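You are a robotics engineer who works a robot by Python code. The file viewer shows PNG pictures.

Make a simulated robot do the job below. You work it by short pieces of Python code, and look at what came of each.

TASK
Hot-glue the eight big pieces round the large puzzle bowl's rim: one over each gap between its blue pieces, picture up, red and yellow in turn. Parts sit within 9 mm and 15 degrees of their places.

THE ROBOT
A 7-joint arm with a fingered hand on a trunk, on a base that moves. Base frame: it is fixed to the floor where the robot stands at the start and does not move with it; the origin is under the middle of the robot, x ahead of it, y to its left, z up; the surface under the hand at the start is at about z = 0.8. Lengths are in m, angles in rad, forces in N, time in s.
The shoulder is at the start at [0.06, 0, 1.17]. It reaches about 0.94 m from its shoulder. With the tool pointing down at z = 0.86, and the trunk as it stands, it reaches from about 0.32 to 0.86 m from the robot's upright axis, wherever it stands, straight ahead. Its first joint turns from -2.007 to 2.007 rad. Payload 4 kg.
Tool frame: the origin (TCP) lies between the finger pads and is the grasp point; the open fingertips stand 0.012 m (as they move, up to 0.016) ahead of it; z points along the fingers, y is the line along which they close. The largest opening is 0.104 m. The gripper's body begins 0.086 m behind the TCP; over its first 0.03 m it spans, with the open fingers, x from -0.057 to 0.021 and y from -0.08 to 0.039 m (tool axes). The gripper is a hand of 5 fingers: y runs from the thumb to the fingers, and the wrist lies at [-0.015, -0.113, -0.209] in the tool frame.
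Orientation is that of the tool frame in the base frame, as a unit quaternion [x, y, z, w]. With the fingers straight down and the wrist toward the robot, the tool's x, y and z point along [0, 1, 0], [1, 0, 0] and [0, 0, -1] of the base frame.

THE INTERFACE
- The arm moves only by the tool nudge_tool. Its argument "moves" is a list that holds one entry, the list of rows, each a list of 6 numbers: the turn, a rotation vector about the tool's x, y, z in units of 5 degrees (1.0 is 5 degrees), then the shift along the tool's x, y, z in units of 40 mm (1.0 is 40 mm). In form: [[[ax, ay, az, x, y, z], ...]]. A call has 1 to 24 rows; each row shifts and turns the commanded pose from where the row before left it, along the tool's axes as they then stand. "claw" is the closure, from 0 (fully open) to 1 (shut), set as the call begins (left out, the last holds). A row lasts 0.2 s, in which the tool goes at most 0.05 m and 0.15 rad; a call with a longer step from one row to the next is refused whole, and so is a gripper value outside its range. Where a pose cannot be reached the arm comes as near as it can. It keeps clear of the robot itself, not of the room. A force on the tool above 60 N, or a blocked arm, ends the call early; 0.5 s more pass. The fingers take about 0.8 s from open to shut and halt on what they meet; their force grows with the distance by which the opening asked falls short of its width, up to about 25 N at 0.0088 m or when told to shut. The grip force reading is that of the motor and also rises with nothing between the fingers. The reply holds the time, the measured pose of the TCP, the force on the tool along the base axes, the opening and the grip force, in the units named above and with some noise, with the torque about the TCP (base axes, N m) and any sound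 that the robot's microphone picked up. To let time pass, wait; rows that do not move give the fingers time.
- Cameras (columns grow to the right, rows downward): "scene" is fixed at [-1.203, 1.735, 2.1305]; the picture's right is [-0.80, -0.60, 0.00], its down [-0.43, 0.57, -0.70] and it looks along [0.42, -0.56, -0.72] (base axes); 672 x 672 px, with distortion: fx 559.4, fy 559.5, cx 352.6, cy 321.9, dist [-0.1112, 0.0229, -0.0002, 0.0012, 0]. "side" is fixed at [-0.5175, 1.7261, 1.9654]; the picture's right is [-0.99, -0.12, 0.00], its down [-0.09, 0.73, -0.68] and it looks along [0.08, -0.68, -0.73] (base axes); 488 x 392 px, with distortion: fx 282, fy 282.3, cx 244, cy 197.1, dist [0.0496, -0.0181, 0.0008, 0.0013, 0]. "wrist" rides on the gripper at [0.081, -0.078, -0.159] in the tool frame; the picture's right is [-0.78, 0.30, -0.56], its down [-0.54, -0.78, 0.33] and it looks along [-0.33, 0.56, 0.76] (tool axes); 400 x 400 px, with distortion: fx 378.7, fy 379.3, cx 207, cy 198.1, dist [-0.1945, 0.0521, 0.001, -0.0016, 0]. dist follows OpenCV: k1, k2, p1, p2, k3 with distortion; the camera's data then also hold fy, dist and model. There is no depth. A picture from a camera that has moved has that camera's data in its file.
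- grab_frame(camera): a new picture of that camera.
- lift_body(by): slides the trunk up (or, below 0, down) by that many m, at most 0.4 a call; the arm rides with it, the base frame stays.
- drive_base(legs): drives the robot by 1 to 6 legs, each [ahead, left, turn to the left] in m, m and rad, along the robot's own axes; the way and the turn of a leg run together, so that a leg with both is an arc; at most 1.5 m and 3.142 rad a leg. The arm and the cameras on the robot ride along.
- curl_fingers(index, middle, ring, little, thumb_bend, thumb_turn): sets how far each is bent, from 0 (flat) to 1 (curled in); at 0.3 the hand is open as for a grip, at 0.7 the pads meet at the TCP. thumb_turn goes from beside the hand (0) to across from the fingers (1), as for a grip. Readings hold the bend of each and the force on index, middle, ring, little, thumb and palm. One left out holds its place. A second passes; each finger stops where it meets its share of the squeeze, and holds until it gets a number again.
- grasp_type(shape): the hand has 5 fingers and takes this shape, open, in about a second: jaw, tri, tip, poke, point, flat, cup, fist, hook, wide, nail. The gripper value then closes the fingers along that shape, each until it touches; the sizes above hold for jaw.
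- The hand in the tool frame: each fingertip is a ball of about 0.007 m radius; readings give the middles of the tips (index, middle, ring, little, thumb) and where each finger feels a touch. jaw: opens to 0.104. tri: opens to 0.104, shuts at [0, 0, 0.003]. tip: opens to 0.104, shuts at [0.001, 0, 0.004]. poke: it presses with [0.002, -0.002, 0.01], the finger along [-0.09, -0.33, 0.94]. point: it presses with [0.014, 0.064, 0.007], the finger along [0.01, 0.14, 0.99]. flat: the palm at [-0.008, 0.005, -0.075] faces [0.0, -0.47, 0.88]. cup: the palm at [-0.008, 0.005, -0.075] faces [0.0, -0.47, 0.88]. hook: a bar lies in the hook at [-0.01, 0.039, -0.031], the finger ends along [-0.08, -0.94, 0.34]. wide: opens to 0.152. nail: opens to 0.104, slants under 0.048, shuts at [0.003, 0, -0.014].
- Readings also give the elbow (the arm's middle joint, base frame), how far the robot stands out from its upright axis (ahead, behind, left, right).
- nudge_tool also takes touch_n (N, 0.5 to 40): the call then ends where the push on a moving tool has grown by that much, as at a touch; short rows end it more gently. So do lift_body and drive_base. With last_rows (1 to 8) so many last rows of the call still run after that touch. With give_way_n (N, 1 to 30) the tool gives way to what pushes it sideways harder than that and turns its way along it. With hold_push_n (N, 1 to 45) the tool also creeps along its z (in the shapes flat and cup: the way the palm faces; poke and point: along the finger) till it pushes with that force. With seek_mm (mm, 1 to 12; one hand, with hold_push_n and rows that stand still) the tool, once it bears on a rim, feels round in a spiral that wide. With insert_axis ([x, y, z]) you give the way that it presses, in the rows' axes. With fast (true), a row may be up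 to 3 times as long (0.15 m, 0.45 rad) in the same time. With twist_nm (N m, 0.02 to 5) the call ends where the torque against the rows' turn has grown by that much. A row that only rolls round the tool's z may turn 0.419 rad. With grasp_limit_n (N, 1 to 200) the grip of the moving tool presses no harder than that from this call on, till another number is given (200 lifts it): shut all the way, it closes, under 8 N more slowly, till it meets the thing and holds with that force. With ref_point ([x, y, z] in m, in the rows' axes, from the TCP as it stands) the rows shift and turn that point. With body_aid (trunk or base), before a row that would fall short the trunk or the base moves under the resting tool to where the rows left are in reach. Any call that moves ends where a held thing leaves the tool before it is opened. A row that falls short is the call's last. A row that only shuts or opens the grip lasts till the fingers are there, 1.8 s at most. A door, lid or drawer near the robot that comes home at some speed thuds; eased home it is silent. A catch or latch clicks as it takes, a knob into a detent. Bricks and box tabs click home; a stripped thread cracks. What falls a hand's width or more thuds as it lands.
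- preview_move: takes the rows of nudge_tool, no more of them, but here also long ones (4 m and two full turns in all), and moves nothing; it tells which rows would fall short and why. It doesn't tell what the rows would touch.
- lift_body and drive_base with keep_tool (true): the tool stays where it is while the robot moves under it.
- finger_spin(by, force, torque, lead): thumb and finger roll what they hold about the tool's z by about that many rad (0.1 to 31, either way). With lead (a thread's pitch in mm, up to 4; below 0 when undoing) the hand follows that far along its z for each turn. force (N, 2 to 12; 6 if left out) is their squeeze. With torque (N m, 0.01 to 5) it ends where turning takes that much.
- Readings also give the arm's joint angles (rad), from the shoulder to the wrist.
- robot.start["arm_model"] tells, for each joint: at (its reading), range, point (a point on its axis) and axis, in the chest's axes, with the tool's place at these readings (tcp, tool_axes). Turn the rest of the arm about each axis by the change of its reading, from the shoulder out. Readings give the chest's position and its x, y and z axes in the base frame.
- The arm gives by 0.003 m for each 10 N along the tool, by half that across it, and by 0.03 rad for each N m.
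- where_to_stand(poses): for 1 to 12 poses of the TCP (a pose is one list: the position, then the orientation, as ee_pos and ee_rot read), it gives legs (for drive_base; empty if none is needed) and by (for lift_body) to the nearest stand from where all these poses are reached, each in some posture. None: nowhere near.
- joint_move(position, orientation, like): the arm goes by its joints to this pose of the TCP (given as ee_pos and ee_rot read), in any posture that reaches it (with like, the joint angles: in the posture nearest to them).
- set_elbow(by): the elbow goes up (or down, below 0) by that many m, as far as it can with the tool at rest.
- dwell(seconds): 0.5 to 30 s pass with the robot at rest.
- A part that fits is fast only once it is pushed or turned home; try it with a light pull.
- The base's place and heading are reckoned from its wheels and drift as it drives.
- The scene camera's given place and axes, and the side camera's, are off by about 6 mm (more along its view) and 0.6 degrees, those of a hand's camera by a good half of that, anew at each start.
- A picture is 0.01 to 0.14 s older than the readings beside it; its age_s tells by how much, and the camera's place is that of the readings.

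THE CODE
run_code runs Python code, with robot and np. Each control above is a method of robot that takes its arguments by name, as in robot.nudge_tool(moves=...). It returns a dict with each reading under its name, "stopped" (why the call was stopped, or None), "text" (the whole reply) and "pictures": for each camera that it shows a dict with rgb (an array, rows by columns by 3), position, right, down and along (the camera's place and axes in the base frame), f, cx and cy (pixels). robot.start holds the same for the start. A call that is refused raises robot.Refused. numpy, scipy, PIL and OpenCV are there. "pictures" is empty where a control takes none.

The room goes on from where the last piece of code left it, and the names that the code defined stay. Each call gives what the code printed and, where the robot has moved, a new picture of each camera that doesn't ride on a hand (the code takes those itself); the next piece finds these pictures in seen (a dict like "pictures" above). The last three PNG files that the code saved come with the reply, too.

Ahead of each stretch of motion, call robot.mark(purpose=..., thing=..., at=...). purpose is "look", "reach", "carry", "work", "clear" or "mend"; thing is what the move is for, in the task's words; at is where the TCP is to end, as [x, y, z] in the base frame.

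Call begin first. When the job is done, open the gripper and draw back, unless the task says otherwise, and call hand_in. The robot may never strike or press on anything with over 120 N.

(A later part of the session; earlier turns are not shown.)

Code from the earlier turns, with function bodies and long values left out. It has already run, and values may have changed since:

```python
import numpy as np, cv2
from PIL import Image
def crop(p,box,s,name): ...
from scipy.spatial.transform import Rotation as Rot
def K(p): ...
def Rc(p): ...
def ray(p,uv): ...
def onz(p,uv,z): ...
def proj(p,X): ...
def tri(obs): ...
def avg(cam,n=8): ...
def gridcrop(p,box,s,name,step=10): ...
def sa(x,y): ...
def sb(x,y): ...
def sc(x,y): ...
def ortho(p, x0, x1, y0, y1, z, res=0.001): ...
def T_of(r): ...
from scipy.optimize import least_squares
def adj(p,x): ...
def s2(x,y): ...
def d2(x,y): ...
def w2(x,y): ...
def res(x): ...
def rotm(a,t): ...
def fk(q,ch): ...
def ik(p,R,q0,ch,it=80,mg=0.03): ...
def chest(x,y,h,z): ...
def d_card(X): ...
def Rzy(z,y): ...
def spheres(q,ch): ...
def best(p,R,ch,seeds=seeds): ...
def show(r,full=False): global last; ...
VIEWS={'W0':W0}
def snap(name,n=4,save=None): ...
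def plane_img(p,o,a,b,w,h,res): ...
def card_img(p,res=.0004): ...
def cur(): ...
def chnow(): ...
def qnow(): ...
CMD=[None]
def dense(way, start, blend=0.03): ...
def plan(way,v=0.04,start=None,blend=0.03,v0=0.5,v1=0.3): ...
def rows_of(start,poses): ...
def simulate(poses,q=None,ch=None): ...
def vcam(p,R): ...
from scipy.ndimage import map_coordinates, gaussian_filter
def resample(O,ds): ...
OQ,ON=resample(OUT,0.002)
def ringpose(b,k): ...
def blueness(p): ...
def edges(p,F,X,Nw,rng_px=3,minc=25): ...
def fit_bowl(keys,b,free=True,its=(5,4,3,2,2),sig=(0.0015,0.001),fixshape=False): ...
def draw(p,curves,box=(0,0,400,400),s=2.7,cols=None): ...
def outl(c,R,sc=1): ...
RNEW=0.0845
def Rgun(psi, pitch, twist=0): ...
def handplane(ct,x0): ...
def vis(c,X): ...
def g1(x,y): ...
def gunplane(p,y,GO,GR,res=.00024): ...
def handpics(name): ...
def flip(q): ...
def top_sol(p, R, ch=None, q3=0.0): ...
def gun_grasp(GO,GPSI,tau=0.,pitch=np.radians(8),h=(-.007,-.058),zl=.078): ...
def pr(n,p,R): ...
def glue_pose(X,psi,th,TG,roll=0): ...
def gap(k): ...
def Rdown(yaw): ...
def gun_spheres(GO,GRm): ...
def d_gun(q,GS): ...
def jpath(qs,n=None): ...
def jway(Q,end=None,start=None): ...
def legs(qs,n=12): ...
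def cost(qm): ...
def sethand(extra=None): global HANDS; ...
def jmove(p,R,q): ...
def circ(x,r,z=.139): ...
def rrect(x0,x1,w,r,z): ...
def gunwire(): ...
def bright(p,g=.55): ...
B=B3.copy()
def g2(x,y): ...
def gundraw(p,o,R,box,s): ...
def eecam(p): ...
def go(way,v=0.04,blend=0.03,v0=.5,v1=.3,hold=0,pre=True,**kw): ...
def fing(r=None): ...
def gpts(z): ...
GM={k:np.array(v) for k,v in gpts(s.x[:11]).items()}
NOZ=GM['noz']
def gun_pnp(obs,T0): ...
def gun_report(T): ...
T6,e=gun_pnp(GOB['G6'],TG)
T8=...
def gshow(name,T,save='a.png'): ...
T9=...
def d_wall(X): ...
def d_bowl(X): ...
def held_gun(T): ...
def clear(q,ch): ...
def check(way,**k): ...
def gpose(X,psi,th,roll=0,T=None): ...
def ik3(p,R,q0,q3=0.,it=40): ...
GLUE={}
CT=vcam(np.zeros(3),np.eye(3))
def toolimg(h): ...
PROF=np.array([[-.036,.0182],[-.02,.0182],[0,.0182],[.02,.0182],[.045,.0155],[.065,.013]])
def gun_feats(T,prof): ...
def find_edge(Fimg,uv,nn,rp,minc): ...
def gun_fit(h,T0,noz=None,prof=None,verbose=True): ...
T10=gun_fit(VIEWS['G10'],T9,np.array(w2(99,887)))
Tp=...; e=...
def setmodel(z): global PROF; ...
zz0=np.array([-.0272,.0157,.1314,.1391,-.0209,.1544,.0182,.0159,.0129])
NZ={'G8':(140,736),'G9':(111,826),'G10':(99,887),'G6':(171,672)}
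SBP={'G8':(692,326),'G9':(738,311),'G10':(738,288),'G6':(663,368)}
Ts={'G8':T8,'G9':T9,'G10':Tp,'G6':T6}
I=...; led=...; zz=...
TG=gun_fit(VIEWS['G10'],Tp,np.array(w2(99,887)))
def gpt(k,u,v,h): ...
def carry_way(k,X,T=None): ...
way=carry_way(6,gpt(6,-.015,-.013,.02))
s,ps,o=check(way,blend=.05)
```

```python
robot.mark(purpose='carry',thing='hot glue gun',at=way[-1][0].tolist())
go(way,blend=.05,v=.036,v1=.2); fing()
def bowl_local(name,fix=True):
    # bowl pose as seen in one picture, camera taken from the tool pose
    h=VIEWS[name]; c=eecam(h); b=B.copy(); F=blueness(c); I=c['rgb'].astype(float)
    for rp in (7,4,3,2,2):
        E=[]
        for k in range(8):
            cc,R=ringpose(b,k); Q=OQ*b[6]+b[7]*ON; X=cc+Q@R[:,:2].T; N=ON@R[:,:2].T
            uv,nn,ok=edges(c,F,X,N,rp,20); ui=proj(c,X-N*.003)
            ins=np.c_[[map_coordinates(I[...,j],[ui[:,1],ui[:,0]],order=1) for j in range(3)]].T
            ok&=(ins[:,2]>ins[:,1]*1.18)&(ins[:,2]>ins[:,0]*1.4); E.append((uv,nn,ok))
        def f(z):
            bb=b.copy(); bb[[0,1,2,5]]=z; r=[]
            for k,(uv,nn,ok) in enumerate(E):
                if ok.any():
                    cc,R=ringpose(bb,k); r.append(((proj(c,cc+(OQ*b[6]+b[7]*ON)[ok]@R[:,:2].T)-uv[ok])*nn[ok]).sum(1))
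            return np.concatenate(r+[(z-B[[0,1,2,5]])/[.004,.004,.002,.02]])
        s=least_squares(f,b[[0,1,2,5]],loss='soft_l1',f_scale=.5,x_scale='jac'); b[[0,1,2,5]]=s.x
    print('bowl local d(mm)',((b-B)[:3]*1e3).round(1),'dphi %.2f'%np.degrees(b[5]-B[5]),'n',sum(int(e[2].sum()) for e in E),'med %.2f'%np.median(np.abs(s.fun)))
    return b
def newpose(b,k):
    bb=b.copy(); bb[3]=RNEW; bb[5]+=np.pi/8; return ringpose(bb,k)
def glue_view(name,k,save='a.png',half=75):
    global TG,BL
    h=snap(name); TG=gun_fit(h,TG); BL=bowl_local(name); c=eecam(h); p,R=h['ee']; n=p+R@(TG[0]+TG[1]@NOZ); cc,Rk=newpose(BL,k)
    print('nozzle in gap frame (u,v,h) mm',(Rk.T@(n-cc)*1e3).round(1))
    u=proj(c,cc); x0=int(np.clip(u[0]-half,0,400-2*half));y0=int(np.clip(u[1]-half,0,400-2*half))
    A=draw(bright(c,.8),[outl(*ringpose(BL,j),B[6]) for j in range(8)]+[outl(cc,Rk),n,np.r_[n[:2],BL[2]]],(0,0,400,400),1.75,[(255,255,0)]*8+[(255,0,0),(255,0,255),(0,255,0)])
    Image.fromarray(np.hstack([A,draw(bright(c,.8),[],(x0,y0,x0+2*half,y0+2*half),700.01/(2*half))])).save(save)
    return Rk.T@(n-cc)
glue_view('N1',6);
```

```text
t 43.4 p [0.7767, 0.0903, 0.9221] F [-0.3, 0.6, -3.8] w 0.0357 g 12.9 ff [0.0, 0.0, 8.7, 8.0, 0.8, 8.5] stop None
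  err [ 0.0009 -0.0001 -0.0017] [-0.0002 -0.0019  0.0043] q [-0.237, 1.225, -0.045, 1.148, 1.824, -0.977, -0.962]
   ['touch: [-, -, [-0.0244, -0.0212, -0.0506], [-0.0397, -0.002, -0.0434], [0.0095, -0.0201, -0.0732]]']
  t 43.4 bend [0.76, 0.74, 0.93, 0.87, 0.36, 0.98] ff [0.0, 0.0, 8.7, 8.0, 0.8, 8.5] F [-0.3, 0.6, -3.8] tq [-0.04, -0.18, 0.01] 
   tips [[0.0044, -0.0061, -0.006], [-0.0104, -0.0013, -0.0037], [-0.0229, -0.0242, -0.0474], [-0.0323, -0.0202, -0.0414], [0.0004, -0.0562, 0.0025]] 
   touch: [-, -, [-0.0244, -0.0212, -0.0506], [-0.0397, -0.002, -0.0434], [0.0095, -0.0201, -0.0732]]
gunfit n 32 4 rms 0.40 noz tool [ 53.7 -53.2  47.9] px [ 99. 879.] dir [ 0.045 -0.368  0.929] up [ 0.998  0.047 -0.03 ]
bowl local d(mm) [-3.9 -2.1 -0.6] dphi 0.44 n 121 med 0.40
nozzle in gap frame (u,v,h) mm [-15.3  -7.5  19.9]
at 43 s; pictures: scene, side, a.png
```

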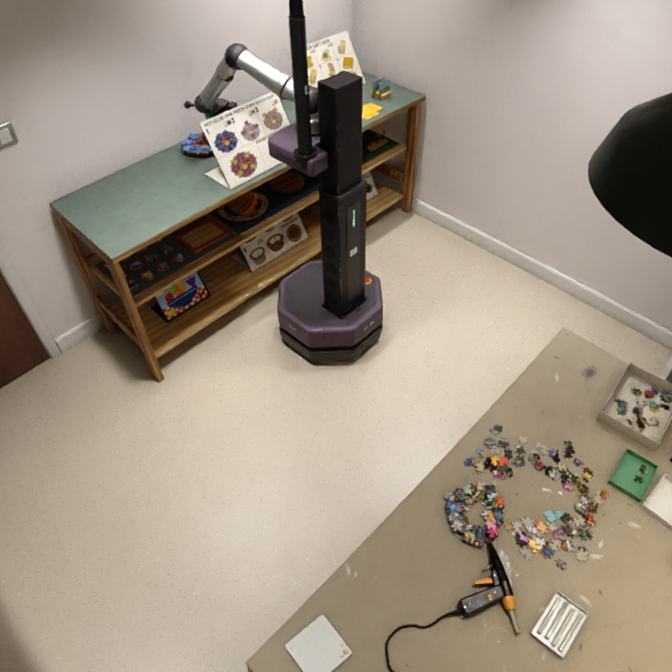

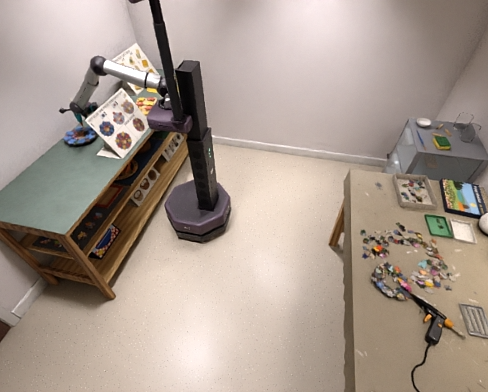

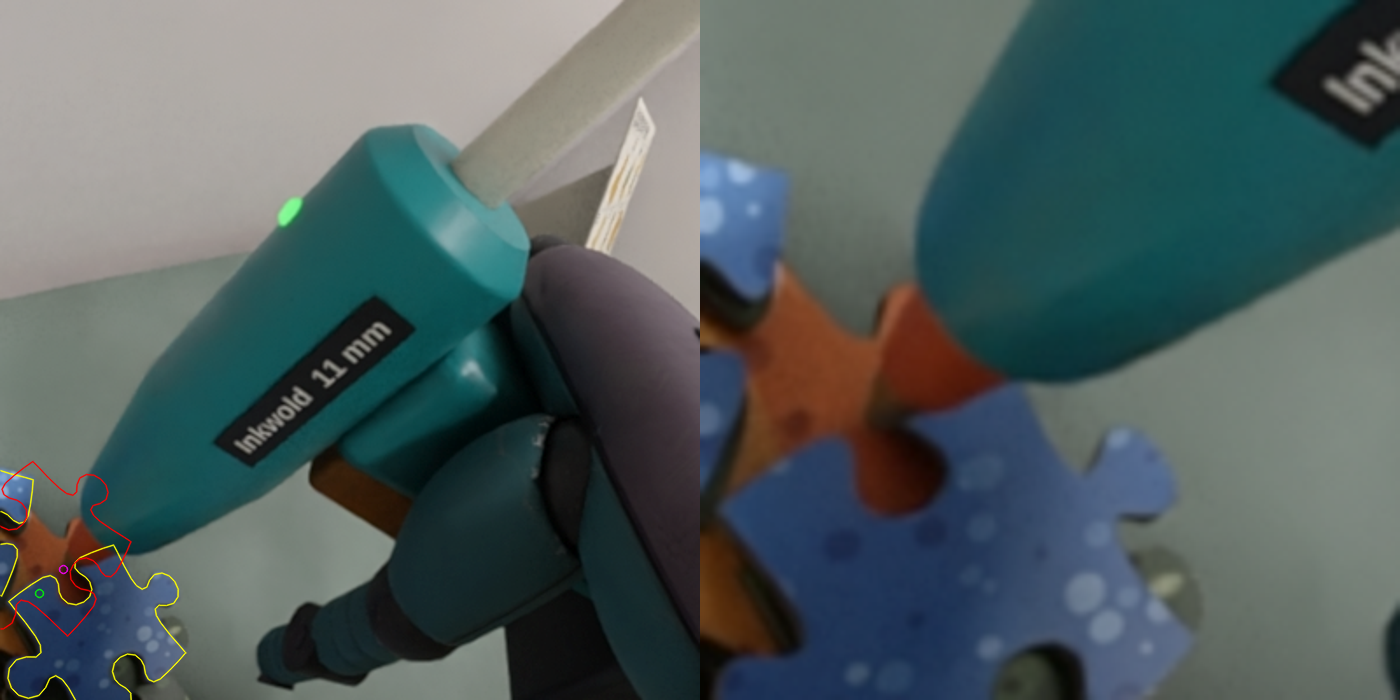

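```python
import inspect
def gun_fit(h,T0,noz=None,verbose=True):
    prof=PROF; I=h['rgb'].astype(float); Sm=I.sum(2)+20; teal=(I[...,1]-I[...,0])/Sm*300; teal2=teal-2*np.clip((I[...,2]-I[...,1]*1.12)/Sm*300,0,None)
    led=(I[...,1]-I[...,2]>45)&(I[...,1]-I[...,0]>60)&(I[...,1]>150); n,lab,stt,cen=cv2.connectedComponentsWithStats(led.astype(np.uint8))
    luv=cen[1+np.argmax(stt[1:,4])] if n>1 else None
    m=(teal>25).astype(np.uint8); cs,hi=cv2.findContours(m,cv2.RETR_CCOMP,cv2.CHAIN_APPROX_NONE); L=np.array([GM[k] for k in('lfb','lft','lbt','lbb')]); pl=proj(CT,L@T0[1].T+T0[0])
    T=T0; c=[c for c,hh in zip(cs,hi[0]) if hh[3]>=0 and 500<cv2.contourArea(c)<6000]
    if c:
        c=min(c,key=lambda c:np.linalg.norm(c[:,0].mean(0)-pl.mean(0))); hull=cv2.convexHull(c)
        for ep in np.arange(2,12,.5):
            A=cv2.approxPolyDP(hull,ep,True)[:,0].astype(float)
            if len(A)<=4: break
        if len(A)==4:
            sh=A.mean(0)-pl.mean(0); ob={k:A[np.argmin(np.linalg.norm(A-u-sh,axis=1))] for k,u in zip(('lfb','lft','lbt','lbb'),pl)}
            if luv is not None: ob['led']=luv
            def f(x): return np.r_[np.concatenate([proj(CT,T0[0]+x[3:]+Rot.from_rotvec(x[:3]).apply(T0[1]@GM[n]))-uv for n,uv in ob.items()]),x[:3]*20]
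            x=least_squares(f,np.zeros(6)).x; T=(T0[0]+x[3:],Rot.from_rotvec(x[:3]).as_matrix()@T0[1])
    GR_=I[...,1]-I[...,0]
    for rp in (9,6,3,2,2):
        F=gun_feats(T,prof); kind=np.array([f[0] for f in F]); X=np.array([f[1] for f in F]); Tn=np.array([f[2] for f in F]); N=np.array([f[3] for f in F])
        W=X@T[1].T+T[0]; uv=proj(CT,W); t=proj(CT,W+1e-3*Tn@T[1].T)-uv; t/=np.linalg.norm(t,axis=1)[:,None]; nn=np.c_[t[:,1],-t[:,0]]; nn*=np.sign(((proj(CT,W+1e-3*N@T[1].T)-uv)*nn).sum(1))[:,None]
        e0,ok0=find_edge(-GR_,uv,nn,min(rp,4),5); e1,ok1=find_edge(GR_-1.5*np.clip(I[...,2]-1.12*I[...,1],0,None),uv,nn,rp,4)
        E=np.where(kind[:,None]==0,e0,e1); ok=np.where(kind==0,ok0,ok1)
        def f(x):
            R=Rot.from_rotvec(x[:3]).as_matrix()@T[1]; o=T[0]+x[3:]; r=[((proj(CT,X[ok]@R.T+o)-E[ok])*nn[ok]).sum(1)]
            if luv is not None: r.append(proj(CT,o+R@GM['led'])-luv)
            if noz is not None: r.append(3*(proj(CT,o+R@NOZ)-noz))
            return np.concatenate(r)
        s=least_squares(f,np.zeros(6),loss='soft_l1',f_scale=.5,x_scale='jac'); T=(T[0]+s.x[3:],Rot.from_rotvec(s.x[:3]).as_matrix()@T[1])
    if verbose: print('gunfit n',ok[kind==0].sum(),ok[kind==1].sum(),'rms %.2f'%np.sqrt(np.mean(s.fun**2)),'noz tool',(1e3*(T[0]+T[1]@NOZ)).round(1),'dir',T[1][:,0].round(3),'up',T[1][:,2].round(3))
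    return T
uvh=glue_view('N1',6)
def noz_to(k,uvh_now,tgt,**kw):
    cc,Rk=newpose(B,k); p,R=CMD[0]; return go([(p+Rk@(np.array(t)-uvh_now),R) for t in np.atleast_2d(tgt)],**kw)
robot.mark(purpose='work',thing='hot glue gun',at=(CMD[0][0]-[.005,0,.015]).tolist())
noz_to(6,uvh,[-.015,-.012,.005],v=.008); uvh=glue_view('N2',6,'b.png')
if abs(uvh[2]-.005)<.003 and abs(uvh[0]+.015)<.003:
    show(robot.curl_fingers(index=.92)); fing(); uvh=glue_view('N3',6,'a.png')
```

```text
gunfit n 32 15 rms 0.45 noz tool [ 54.  -53.   47.9] dir [ 0.048 -0.366  0.929] up [ 0.998  0.05  -0.032]
bowl local d(mm) [-3.9 -2.1 -0.6] dphi 0.44 n 121 med 0.40
nozzle in gap frame (u,v,h) mm [-15.2  -7.2  20. ]
t 44.6 p [0.7731, 0.0891, 0.9075] F [0.9, -0.7, -4.0] w 0.0357 g 12.8 ff [0.1, 0.0, 8.7, 7.9, 0.7, 8.6] stop None
  err [ 0.0019 -0.0001 -0.0013] [ 0.0021 -0.0034  0.0047] q [-0.239, 1.25, -0.051, 1.152, 1.812, -0.967, -0.93]
   ['touch: [-, -, [-0.024, -0.0211, -0.0507], [-0.0399, -0.0023, -0.0444], [0.0092, -0.02, -0.0728]]']
gunfit n 32 15 rms 0.43 noz tool [ 54.2 -53.3  48. ] dir [ 0.05  -0.369  0.928] up [ 0.998  0.05  -0.034]
bowl local d(mm) [-2.9 -1.8 -0.2] dphi 0.33 n 101 med 0.43
nozzle in gap frame (u,v,h) mm [-15.1 -11.7   4.9]
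t 45.6 p [0.773, 0.0895, 0.9072] F [-0.5, 0.5, -3.6] w 0.0309 g 13.6 ff [0.0, 0.0, 9.1, 8.2, 0.5, 9.4] stop None
  t 45.6 bend [0.81, 0.74, 0.93, 0.88, 0.36, 0.98] ff [0.0, 0.0, 9.1, 8.2, 0.5, 9.4] F [0.37, 0.06, -3.65] tq [-0.04, -0.13, 0.01] 
   tips [[0.0031, -0.0156, -0.0169], [-0.0104, -0.0013, -0.0037], [-0.0229, -0.0242, -0.0474], [-0.032, -0.0204, -0.0429], [0.0004, -0.0562, 0.0025]] 
   touch: [-, -, [-0.0241, -0.021, -0.049], [-0.0408, -0.0031, -0.0436], [0.0103, -0.0203, -0.0731]]
gunfit n 32 15 rms 0.42 noz tool [ 53.6 -52.1  48.2] dir [ 0.044 -0.358  0.933] up [ 0.998  0.048 -0.029]
bowl local d(mm) [-2.8 -1.9 -0.5] dphi 0.33 n 106 med 0.42
nozzle in gap frame (u,v,h) mm [-14.4 -12.1   5.1]
at 46 s; pictures: scene, side, b.png, a.png
```

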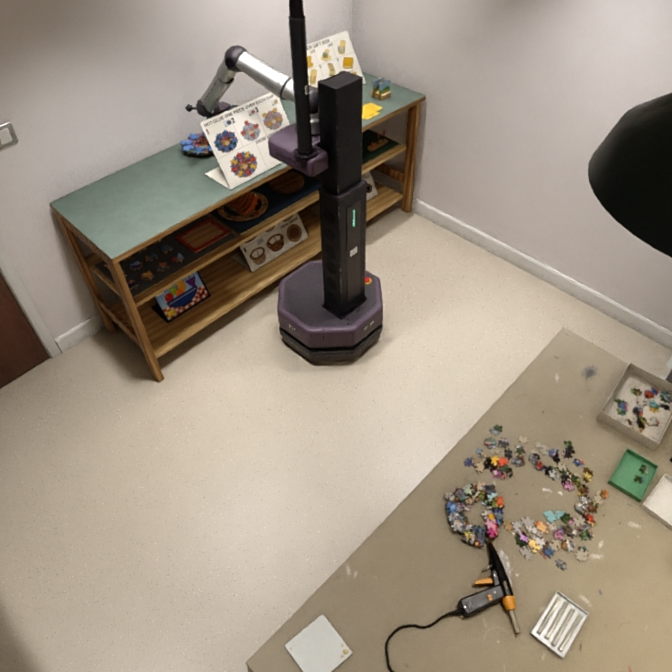

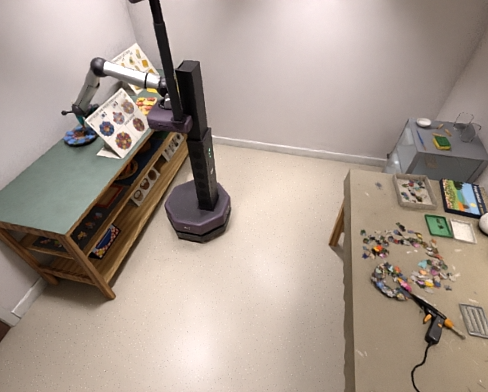

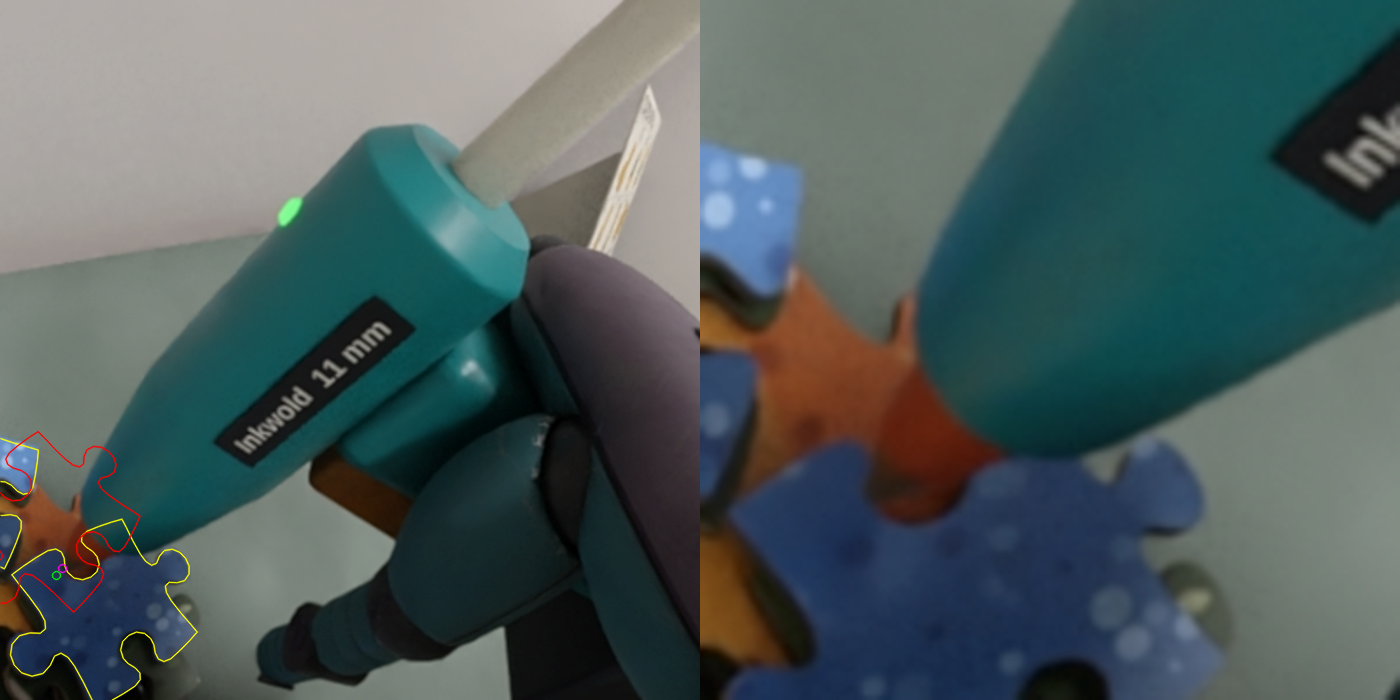

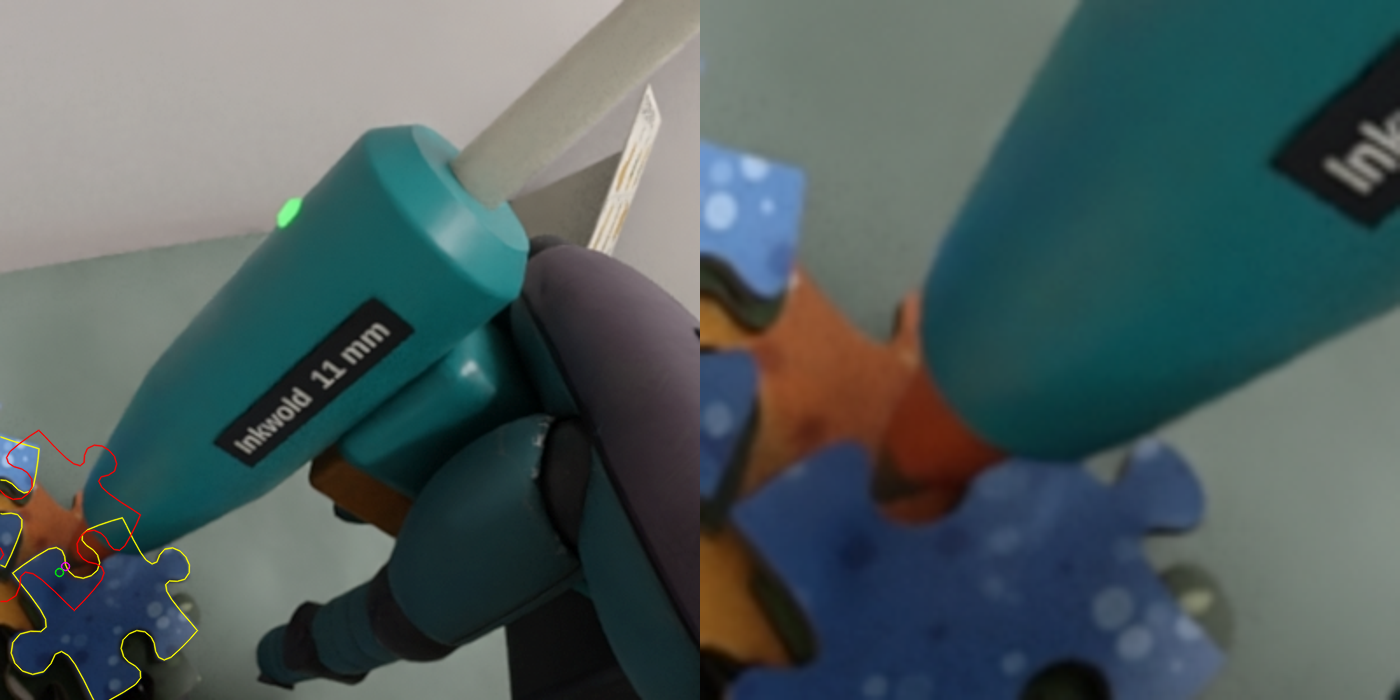

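```python
show(robot.dwell(seconds=0.8)); fing(); uvh=glue_view('N4',6,'a.png')
```

```text
t 46.4 p [0.773, 0.0895, 0.9072] F [-0.8, -0.6, -3.5] w 0.0308 g 13.7 ff [0.1, 0.0, 9.0, 8.3, 0.6, 9.3] stop None
  t 46.4 bend [0.82, 0.74, 0.93, 0.88, 0.36, 0.98] ff [0.1, 0.0, 9.0, 8.3, 0.6, 9.3] F [0.05, -0.16, -3.64] tq [-0.05, -0.18, 0.01] 
   tips [[0.0044, -0.0147, -0.0181], [-0.0104, -0.0013, -0.0037], [-0.0229, -0.0242, -0.0474], [-0.032, -0.0204, -0.0429], [0.0004, -0.0562, 0.0025]] 
   touch: [-, -, [-0.0241, -0.021, -0.0488], [-0.041, -0.0016, -0.0439], [0.0109, -0.0203, -0.0732]]
gunfit n 32 15 rms 0.48 noz tool [ 53.6 -52.   48.3] dir [ 0.045 -0.357  0.933] up [ 0.998  0.049 -0.029]
bowl local d(mm) [-3.2 -1.9 -0.8] dphi 0.55 n 112 med 0.42
nozzle in gap frame (u,v,h) mm [-14.4 -12.    5.6]
at 46 s; pictures: scene, side, a.png
```

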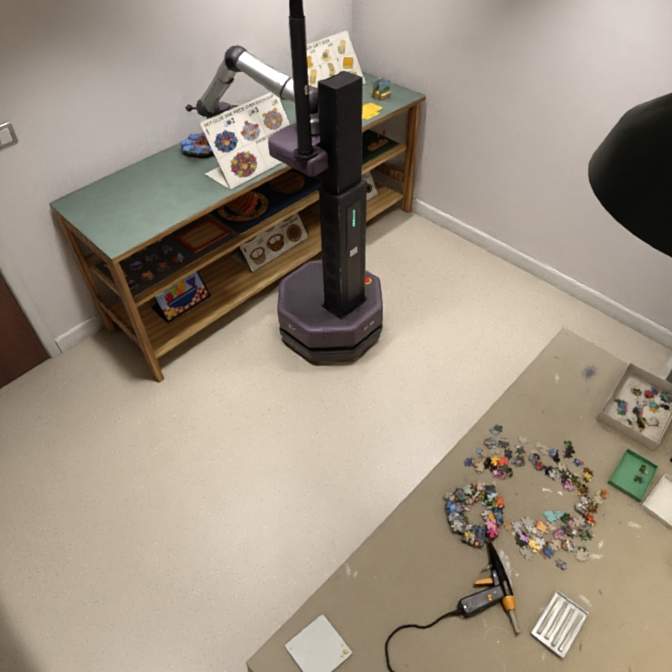

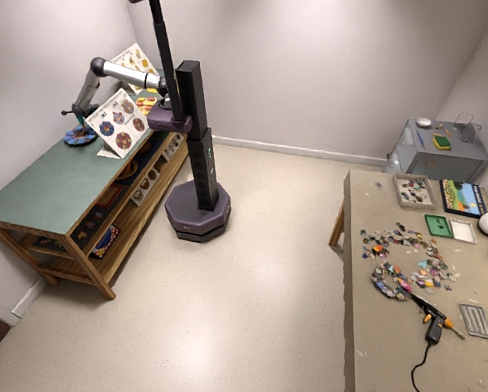

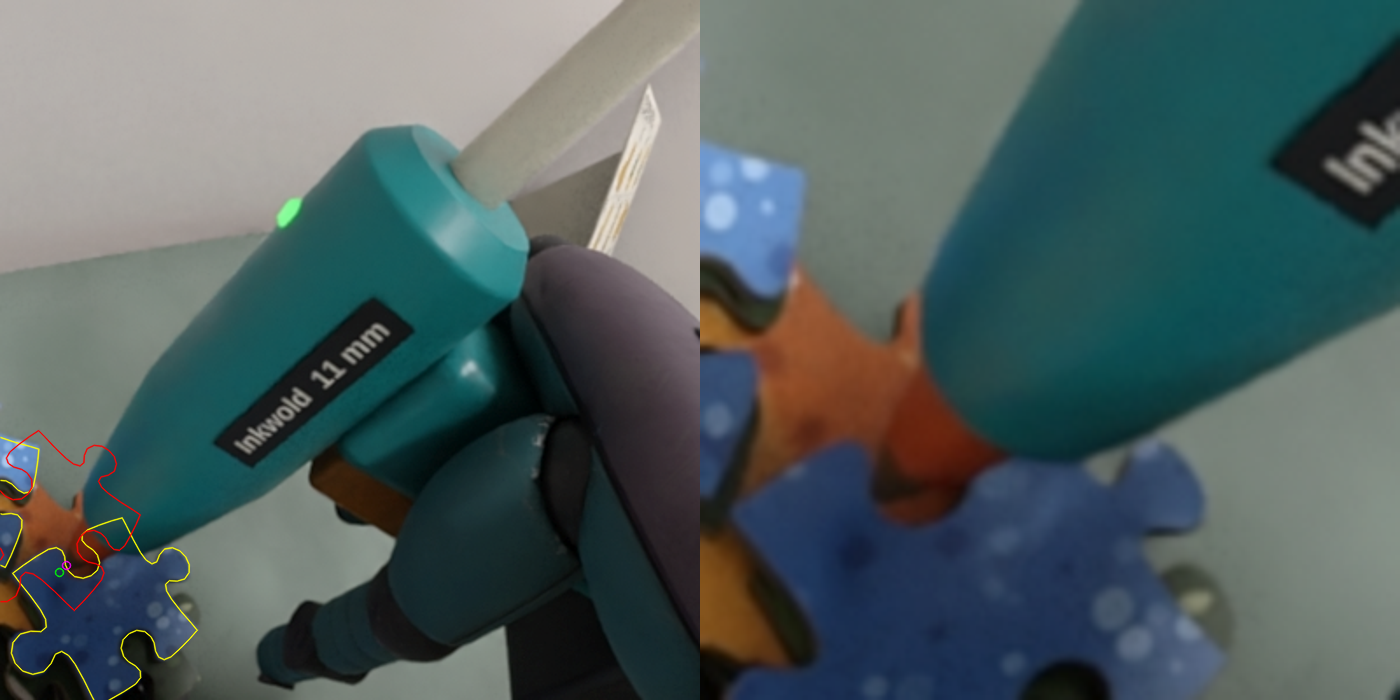

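```python
show(robot.curl_fingers(index=1.0)); fing(); uvh=glue_view('N5',6,'a.png')
```

```text
t 47.3 p [0.773, 0.0895, 0.9072] F [-0.5, 0.2, -3.2] w 0.033 g 23.0 ff [6.5, 0.0, 15.6, 7.0, 1.0, 15.3] stop None
  t 47.3 bend [0.85, 0.74, 0.93, 0.88, 0.37, 0.98] ff [6.5, 0.0, 15.6, 7.0, 1.0, 15.3] F [-0.11, -0.01, -3.47] tq [-0.09, -0.14, 0.0] 
   tips [[0.0028, -0.0173, -0.0262], [-0.0104, -0.0013, -0.0037], [-0.0241, -0.0231, -0.0493], [-0.033, -0.0187, -0.0445], [0.0004, -0.0562, 0.0025]] 
   touch: [[0.0029, -0.0161, -0.0306], -, [-0.0246, -0.0215, -0.0473], [-0.0413, -0.0024, -0.0453], [0.0094, -0.0198, -0.0724]]
gunfit n 32 15 rms 0.46 noz tool [ 54.2 -54.5  46.8] dir [ 0.052 -0.379  0.924] up [ 0.998  0.048 -0.037]
bowl local d(mm) [-3.2 -1.6 -0.2] dphi 0.50 n 92 med 0.40
nozzle in gap frame (u,v,h) mm [-17.  -12.    5.3]
at 47 s; pictures: scene, side, a.png
```

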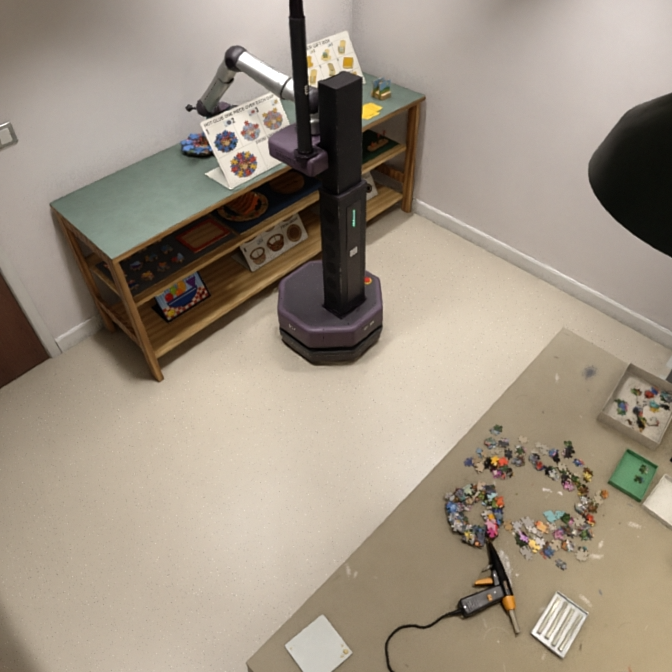

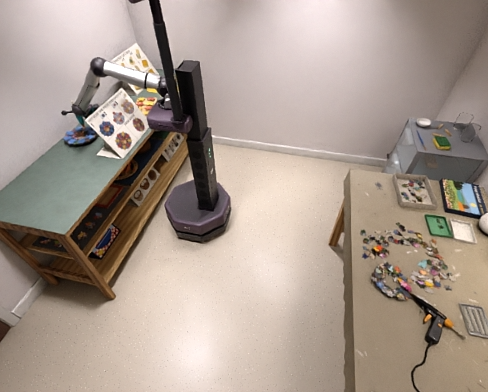

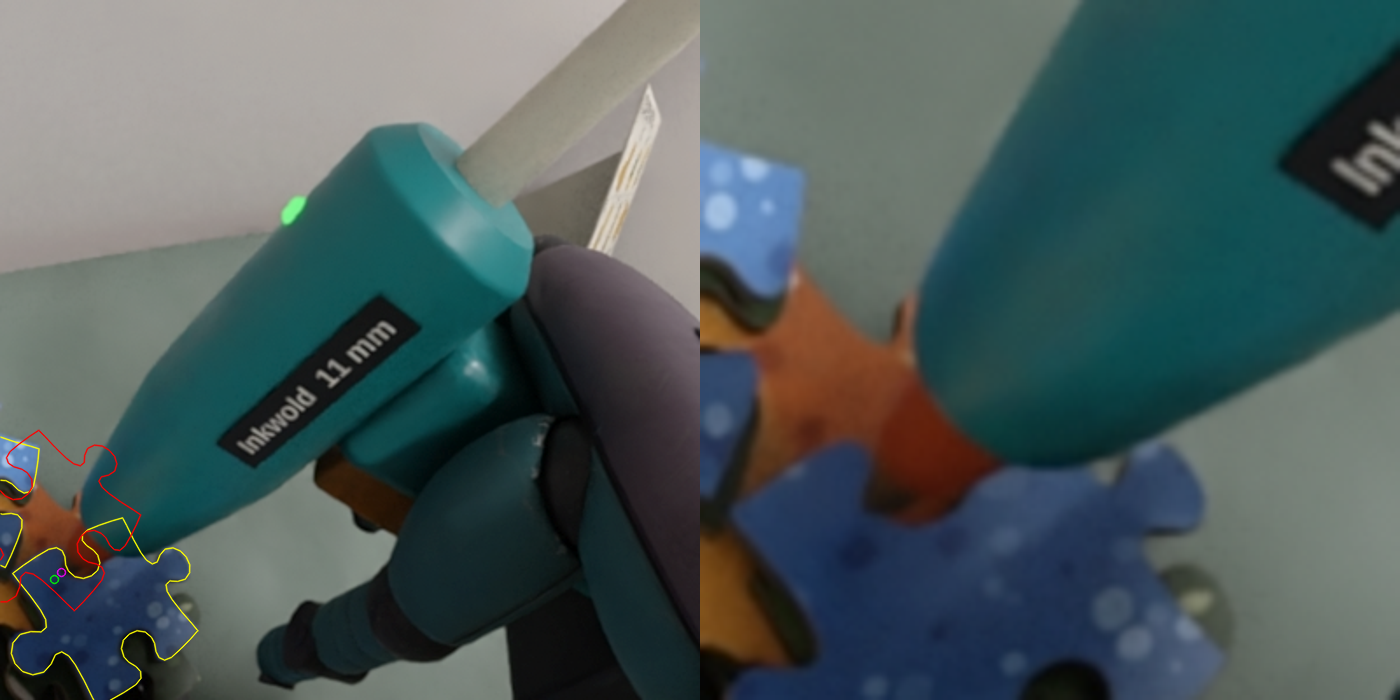

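```python
show(robot.dwell(seconds=0.6)); fing(); uvh=glue_view('N6',6,'a.png')
def trig_view(names,save='b.png'):
    Image.fromarray(np.hstack([draw(bright(toolimg(VIEWS[n]),.5),[],(160,230,260,330),4.5) for n in names])).save(save)
trig_view(['N4','N5','N6'])
```

```text
t 47.9 p [0.773, 0.0894, 0.9072] F [-0.3, -0.4, -3.7] w 0.0331 g 22.7 ff [6.7, 0.0, 15.7, 6.4, 1.2, 14.9] stop None
  t 47.9 bend [0.85, 0.74, 0.93, 0.88, 0.37, 0.98] ff [6.7, 0.0, 15.7, 6.4, 1.2, 14.9] F [0.07, 0.12, -3.42] tq [-0.04, -0.18, -0.02] 
   tips [[0.0028, -0.0173, -0.0262], [-0.0104, -0.0013, -0.0037], [-0.0241, -0.0231, -0.0493], [-0.033, -0.0187, -0.0445], [0.0004, -0.0562, 0.0025]] 
   touch: [[0.0037, -0.0166, -0.0313], -, [-0.0242, -0.0221, -0.0464], [-0.0414, -0.0019, -0.0448], [0.0097, -0.0208, -0.0733]]
gunfit n 32 15 rms 0.41 noz tool [ 54.3 -55.4  46.4] dir [ 0.053 -0.385  0.921] up [ 0.998  0.043 -0.04 ]
bowl local d(mm) [-3.1 -1.8 -0.5] dphi 0.51 n 102 med 0.42
nozzle in gap frame (u,v,h) mm [-18.2 -12.1   5.6]
at 48 s; pictures: scene, side, a.png, b.png
```

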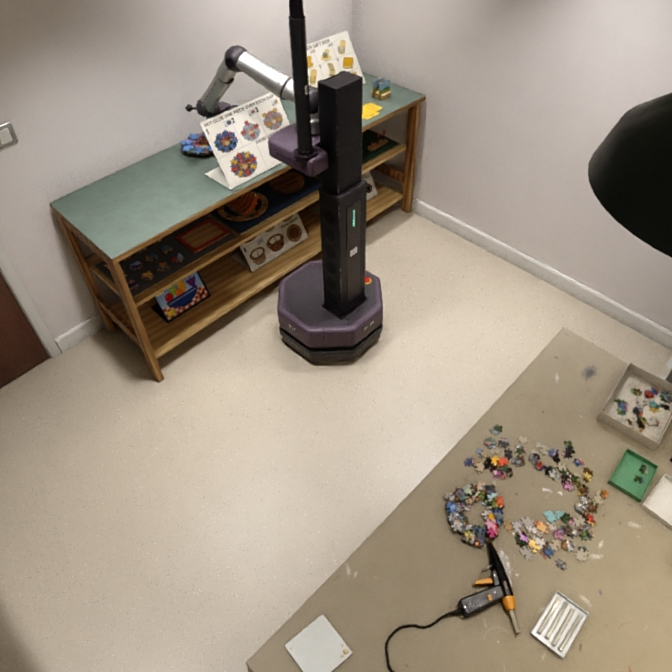

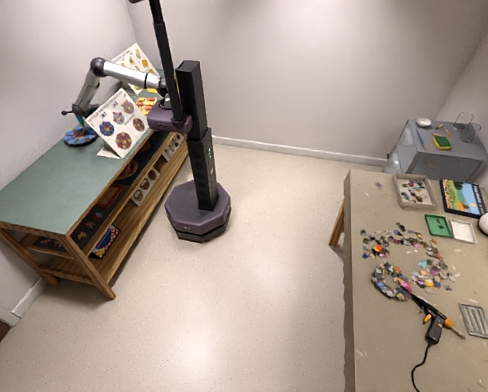

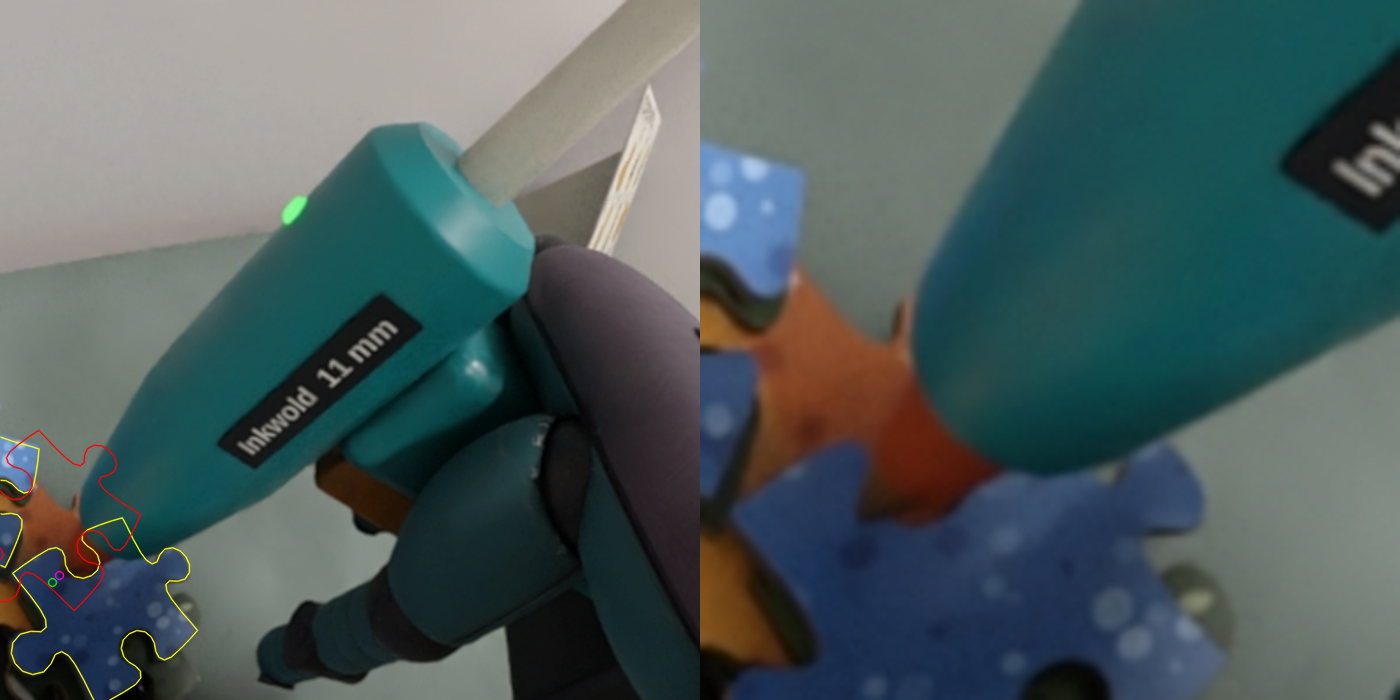

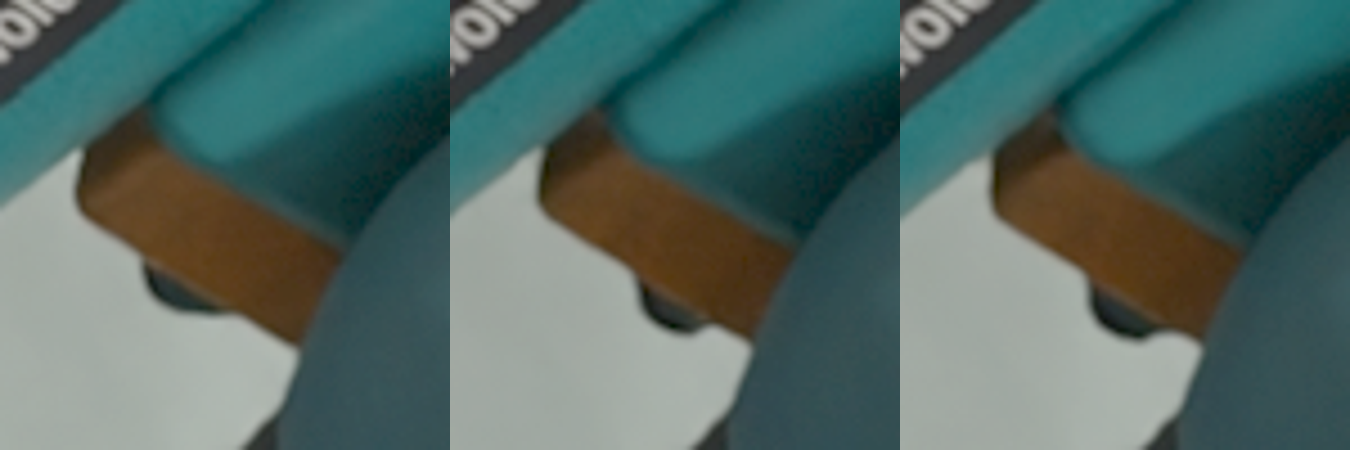

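```python
show(robot.curl_fingers(index=1.0,middle=1.0)); fing(); uvh=glue_view('N7',6,'a.png'); trig_view(['N4','N6','N7'])
```

```text
t 49.2 p [0.773, 0.0895, 0.9072] F [0.1, 0.2, -3.9] w 0.0345 g 27.3 ff [4.4, 4.9, 16.7, 5.8, 3.6, 18.6] stop None
  t 49.2 bend [0.85, 0.86, 0.93, 0.88, 0.34, 1.0] ff [4.4, 4.9, 16.7, 5.8, 3.6, 18.6] F [0.02, 0.03, -3.62] tq [-0.06, -0.14, 0.05] 
   tips [[0.0036, -0.0156, -0.0265], [-0.0099, -0.019, -0.0287], [-0.0241, -0.0231, -0.0493], [-0.033, -0.0187, -0.0445], [0.0004, -0.0562, 0.0025]] 
   touch: [[0.0037, -0.0144, -0.0321], [-0.0093, -0.0171, -0.0315], [-0.0252, -0.0216, -0.0474], [-0.0416, -0.0014, -0.0453], [0.0086, -0.0208, -0.0706]]
gunfit n 32 15 rms 0.45 noz tool [ 55.2 -53.9  46.2] dir [ 0.059 -0.378  0.924] up [ 0.998  0.055 -0.042]
bowl local d(mm) [-3.  -1.8 -0.5] dphi 0.43 n 113 med 0.48
nozzle in gap frame (u,v,h) mm [-17.1 -10.9   6.4]
at 49 s; pictures: scene, side, a.png, b.png
```

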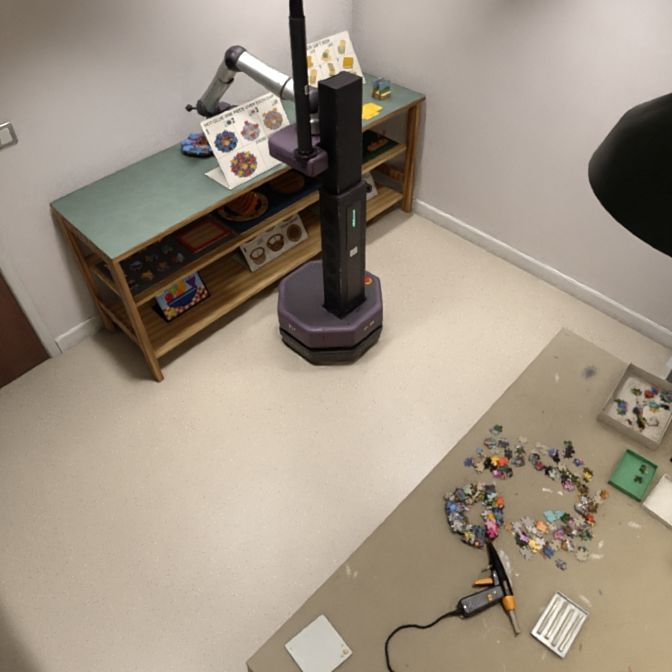

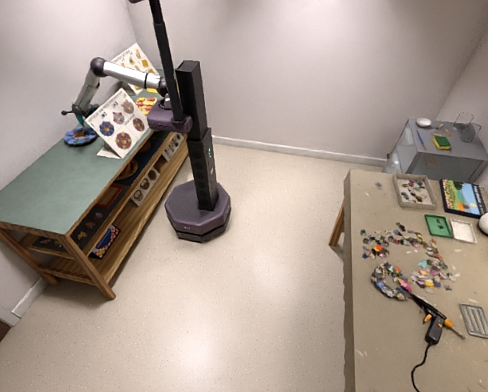

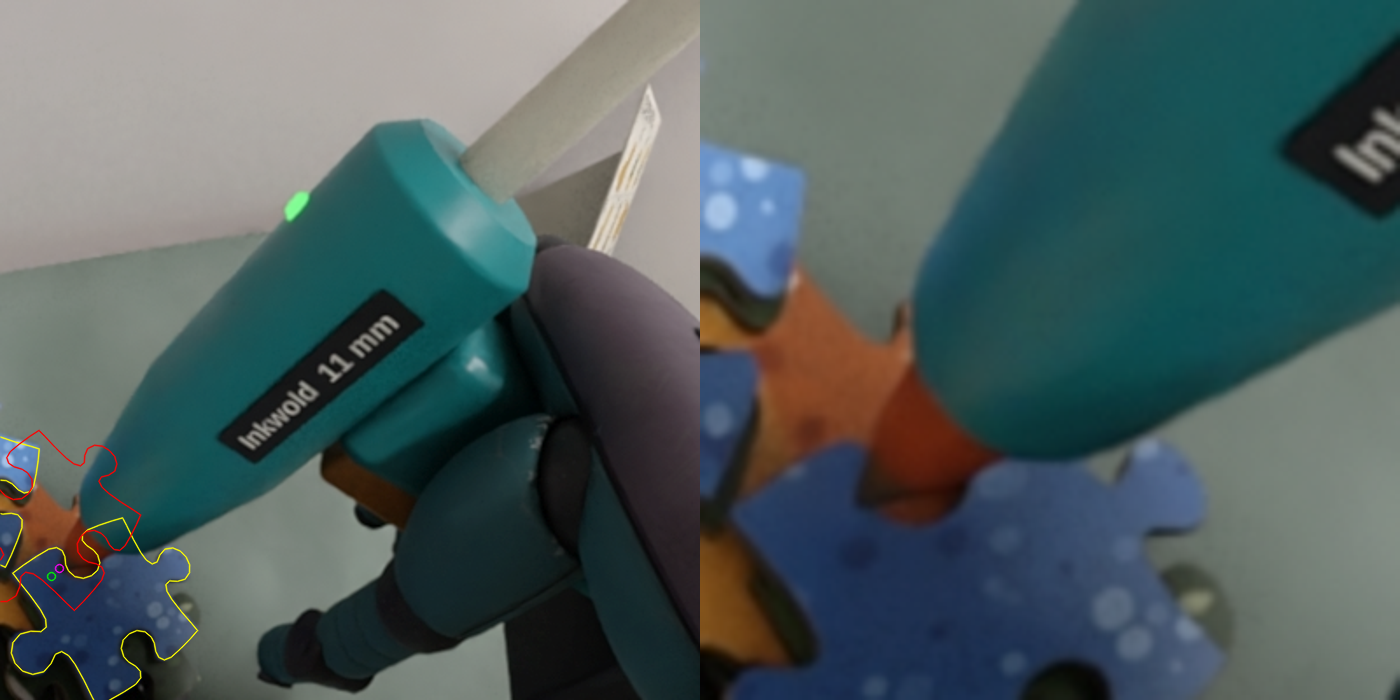

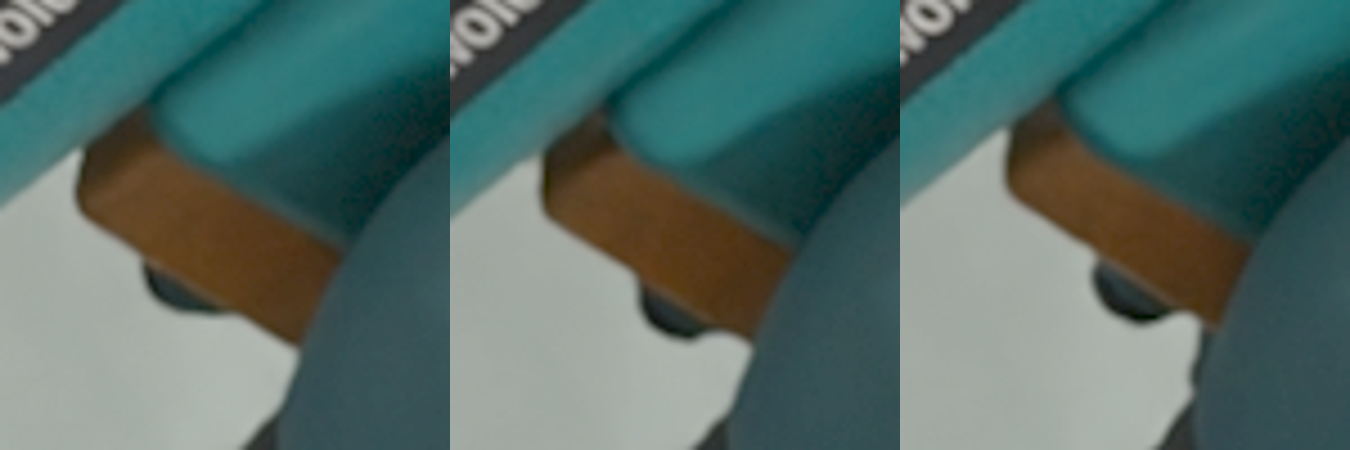

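```python
show(robot.dwell(seconds=0.8)); fing(); uvh=glue_view('N8',6,'a.png'); trig_view(['N4','N7','N8'])
```

```text
t 50.1 p [0.773, 0.0894, 0.9072] F [-0.5, -0.4, -4.7] w 0.0353 g 26.0 ff [4.3, 4.9, 17.0, 5.8, 1.6, 18.5] stop None
  t 50.1 bend [0.85, 0.86, 0.93, 0.88, 0.37, 1.0] ff [4.3, 4.9, 17.0, 5.8, 1.6, 18.5] F [0.03, 0.22, -3.64] tq [-0.06, -0.17, -0.01] 
   tips [[0.004, -0.0152, -0.0271], [-0.0097, -0.0201, -0.0288], [-0.0241, -0.0231, -0.0493], [-0.033, -0.0187, -0.0445], [0.0004, -0.0549, 0.0027]] 
   touch: [[0.0034, -0.0152, -0.0327], [-0.0095, -0.0172, -0.0326], [-0.0254, -0.0217, -0.0475], [-0.0414, -0.0025, -0.044], [0.0084, -0.02, -0.0719]]
gunfit n 32 15 rms 0.46 noz tool [ 55.2 -53.6  46.2] dir [ 0.06  -0.376  0.925] up [ 0.998  0.055 -0.042]
bowl local d(mm) [-3.  -1.8 -0.5] dphi 0.41 n 113 med 0.44
nozzle in gap frame (u,v,h) mm [-16.8 -10.8   6.4]
at 50 s; pictures: scene, side, a.png, b.png
```

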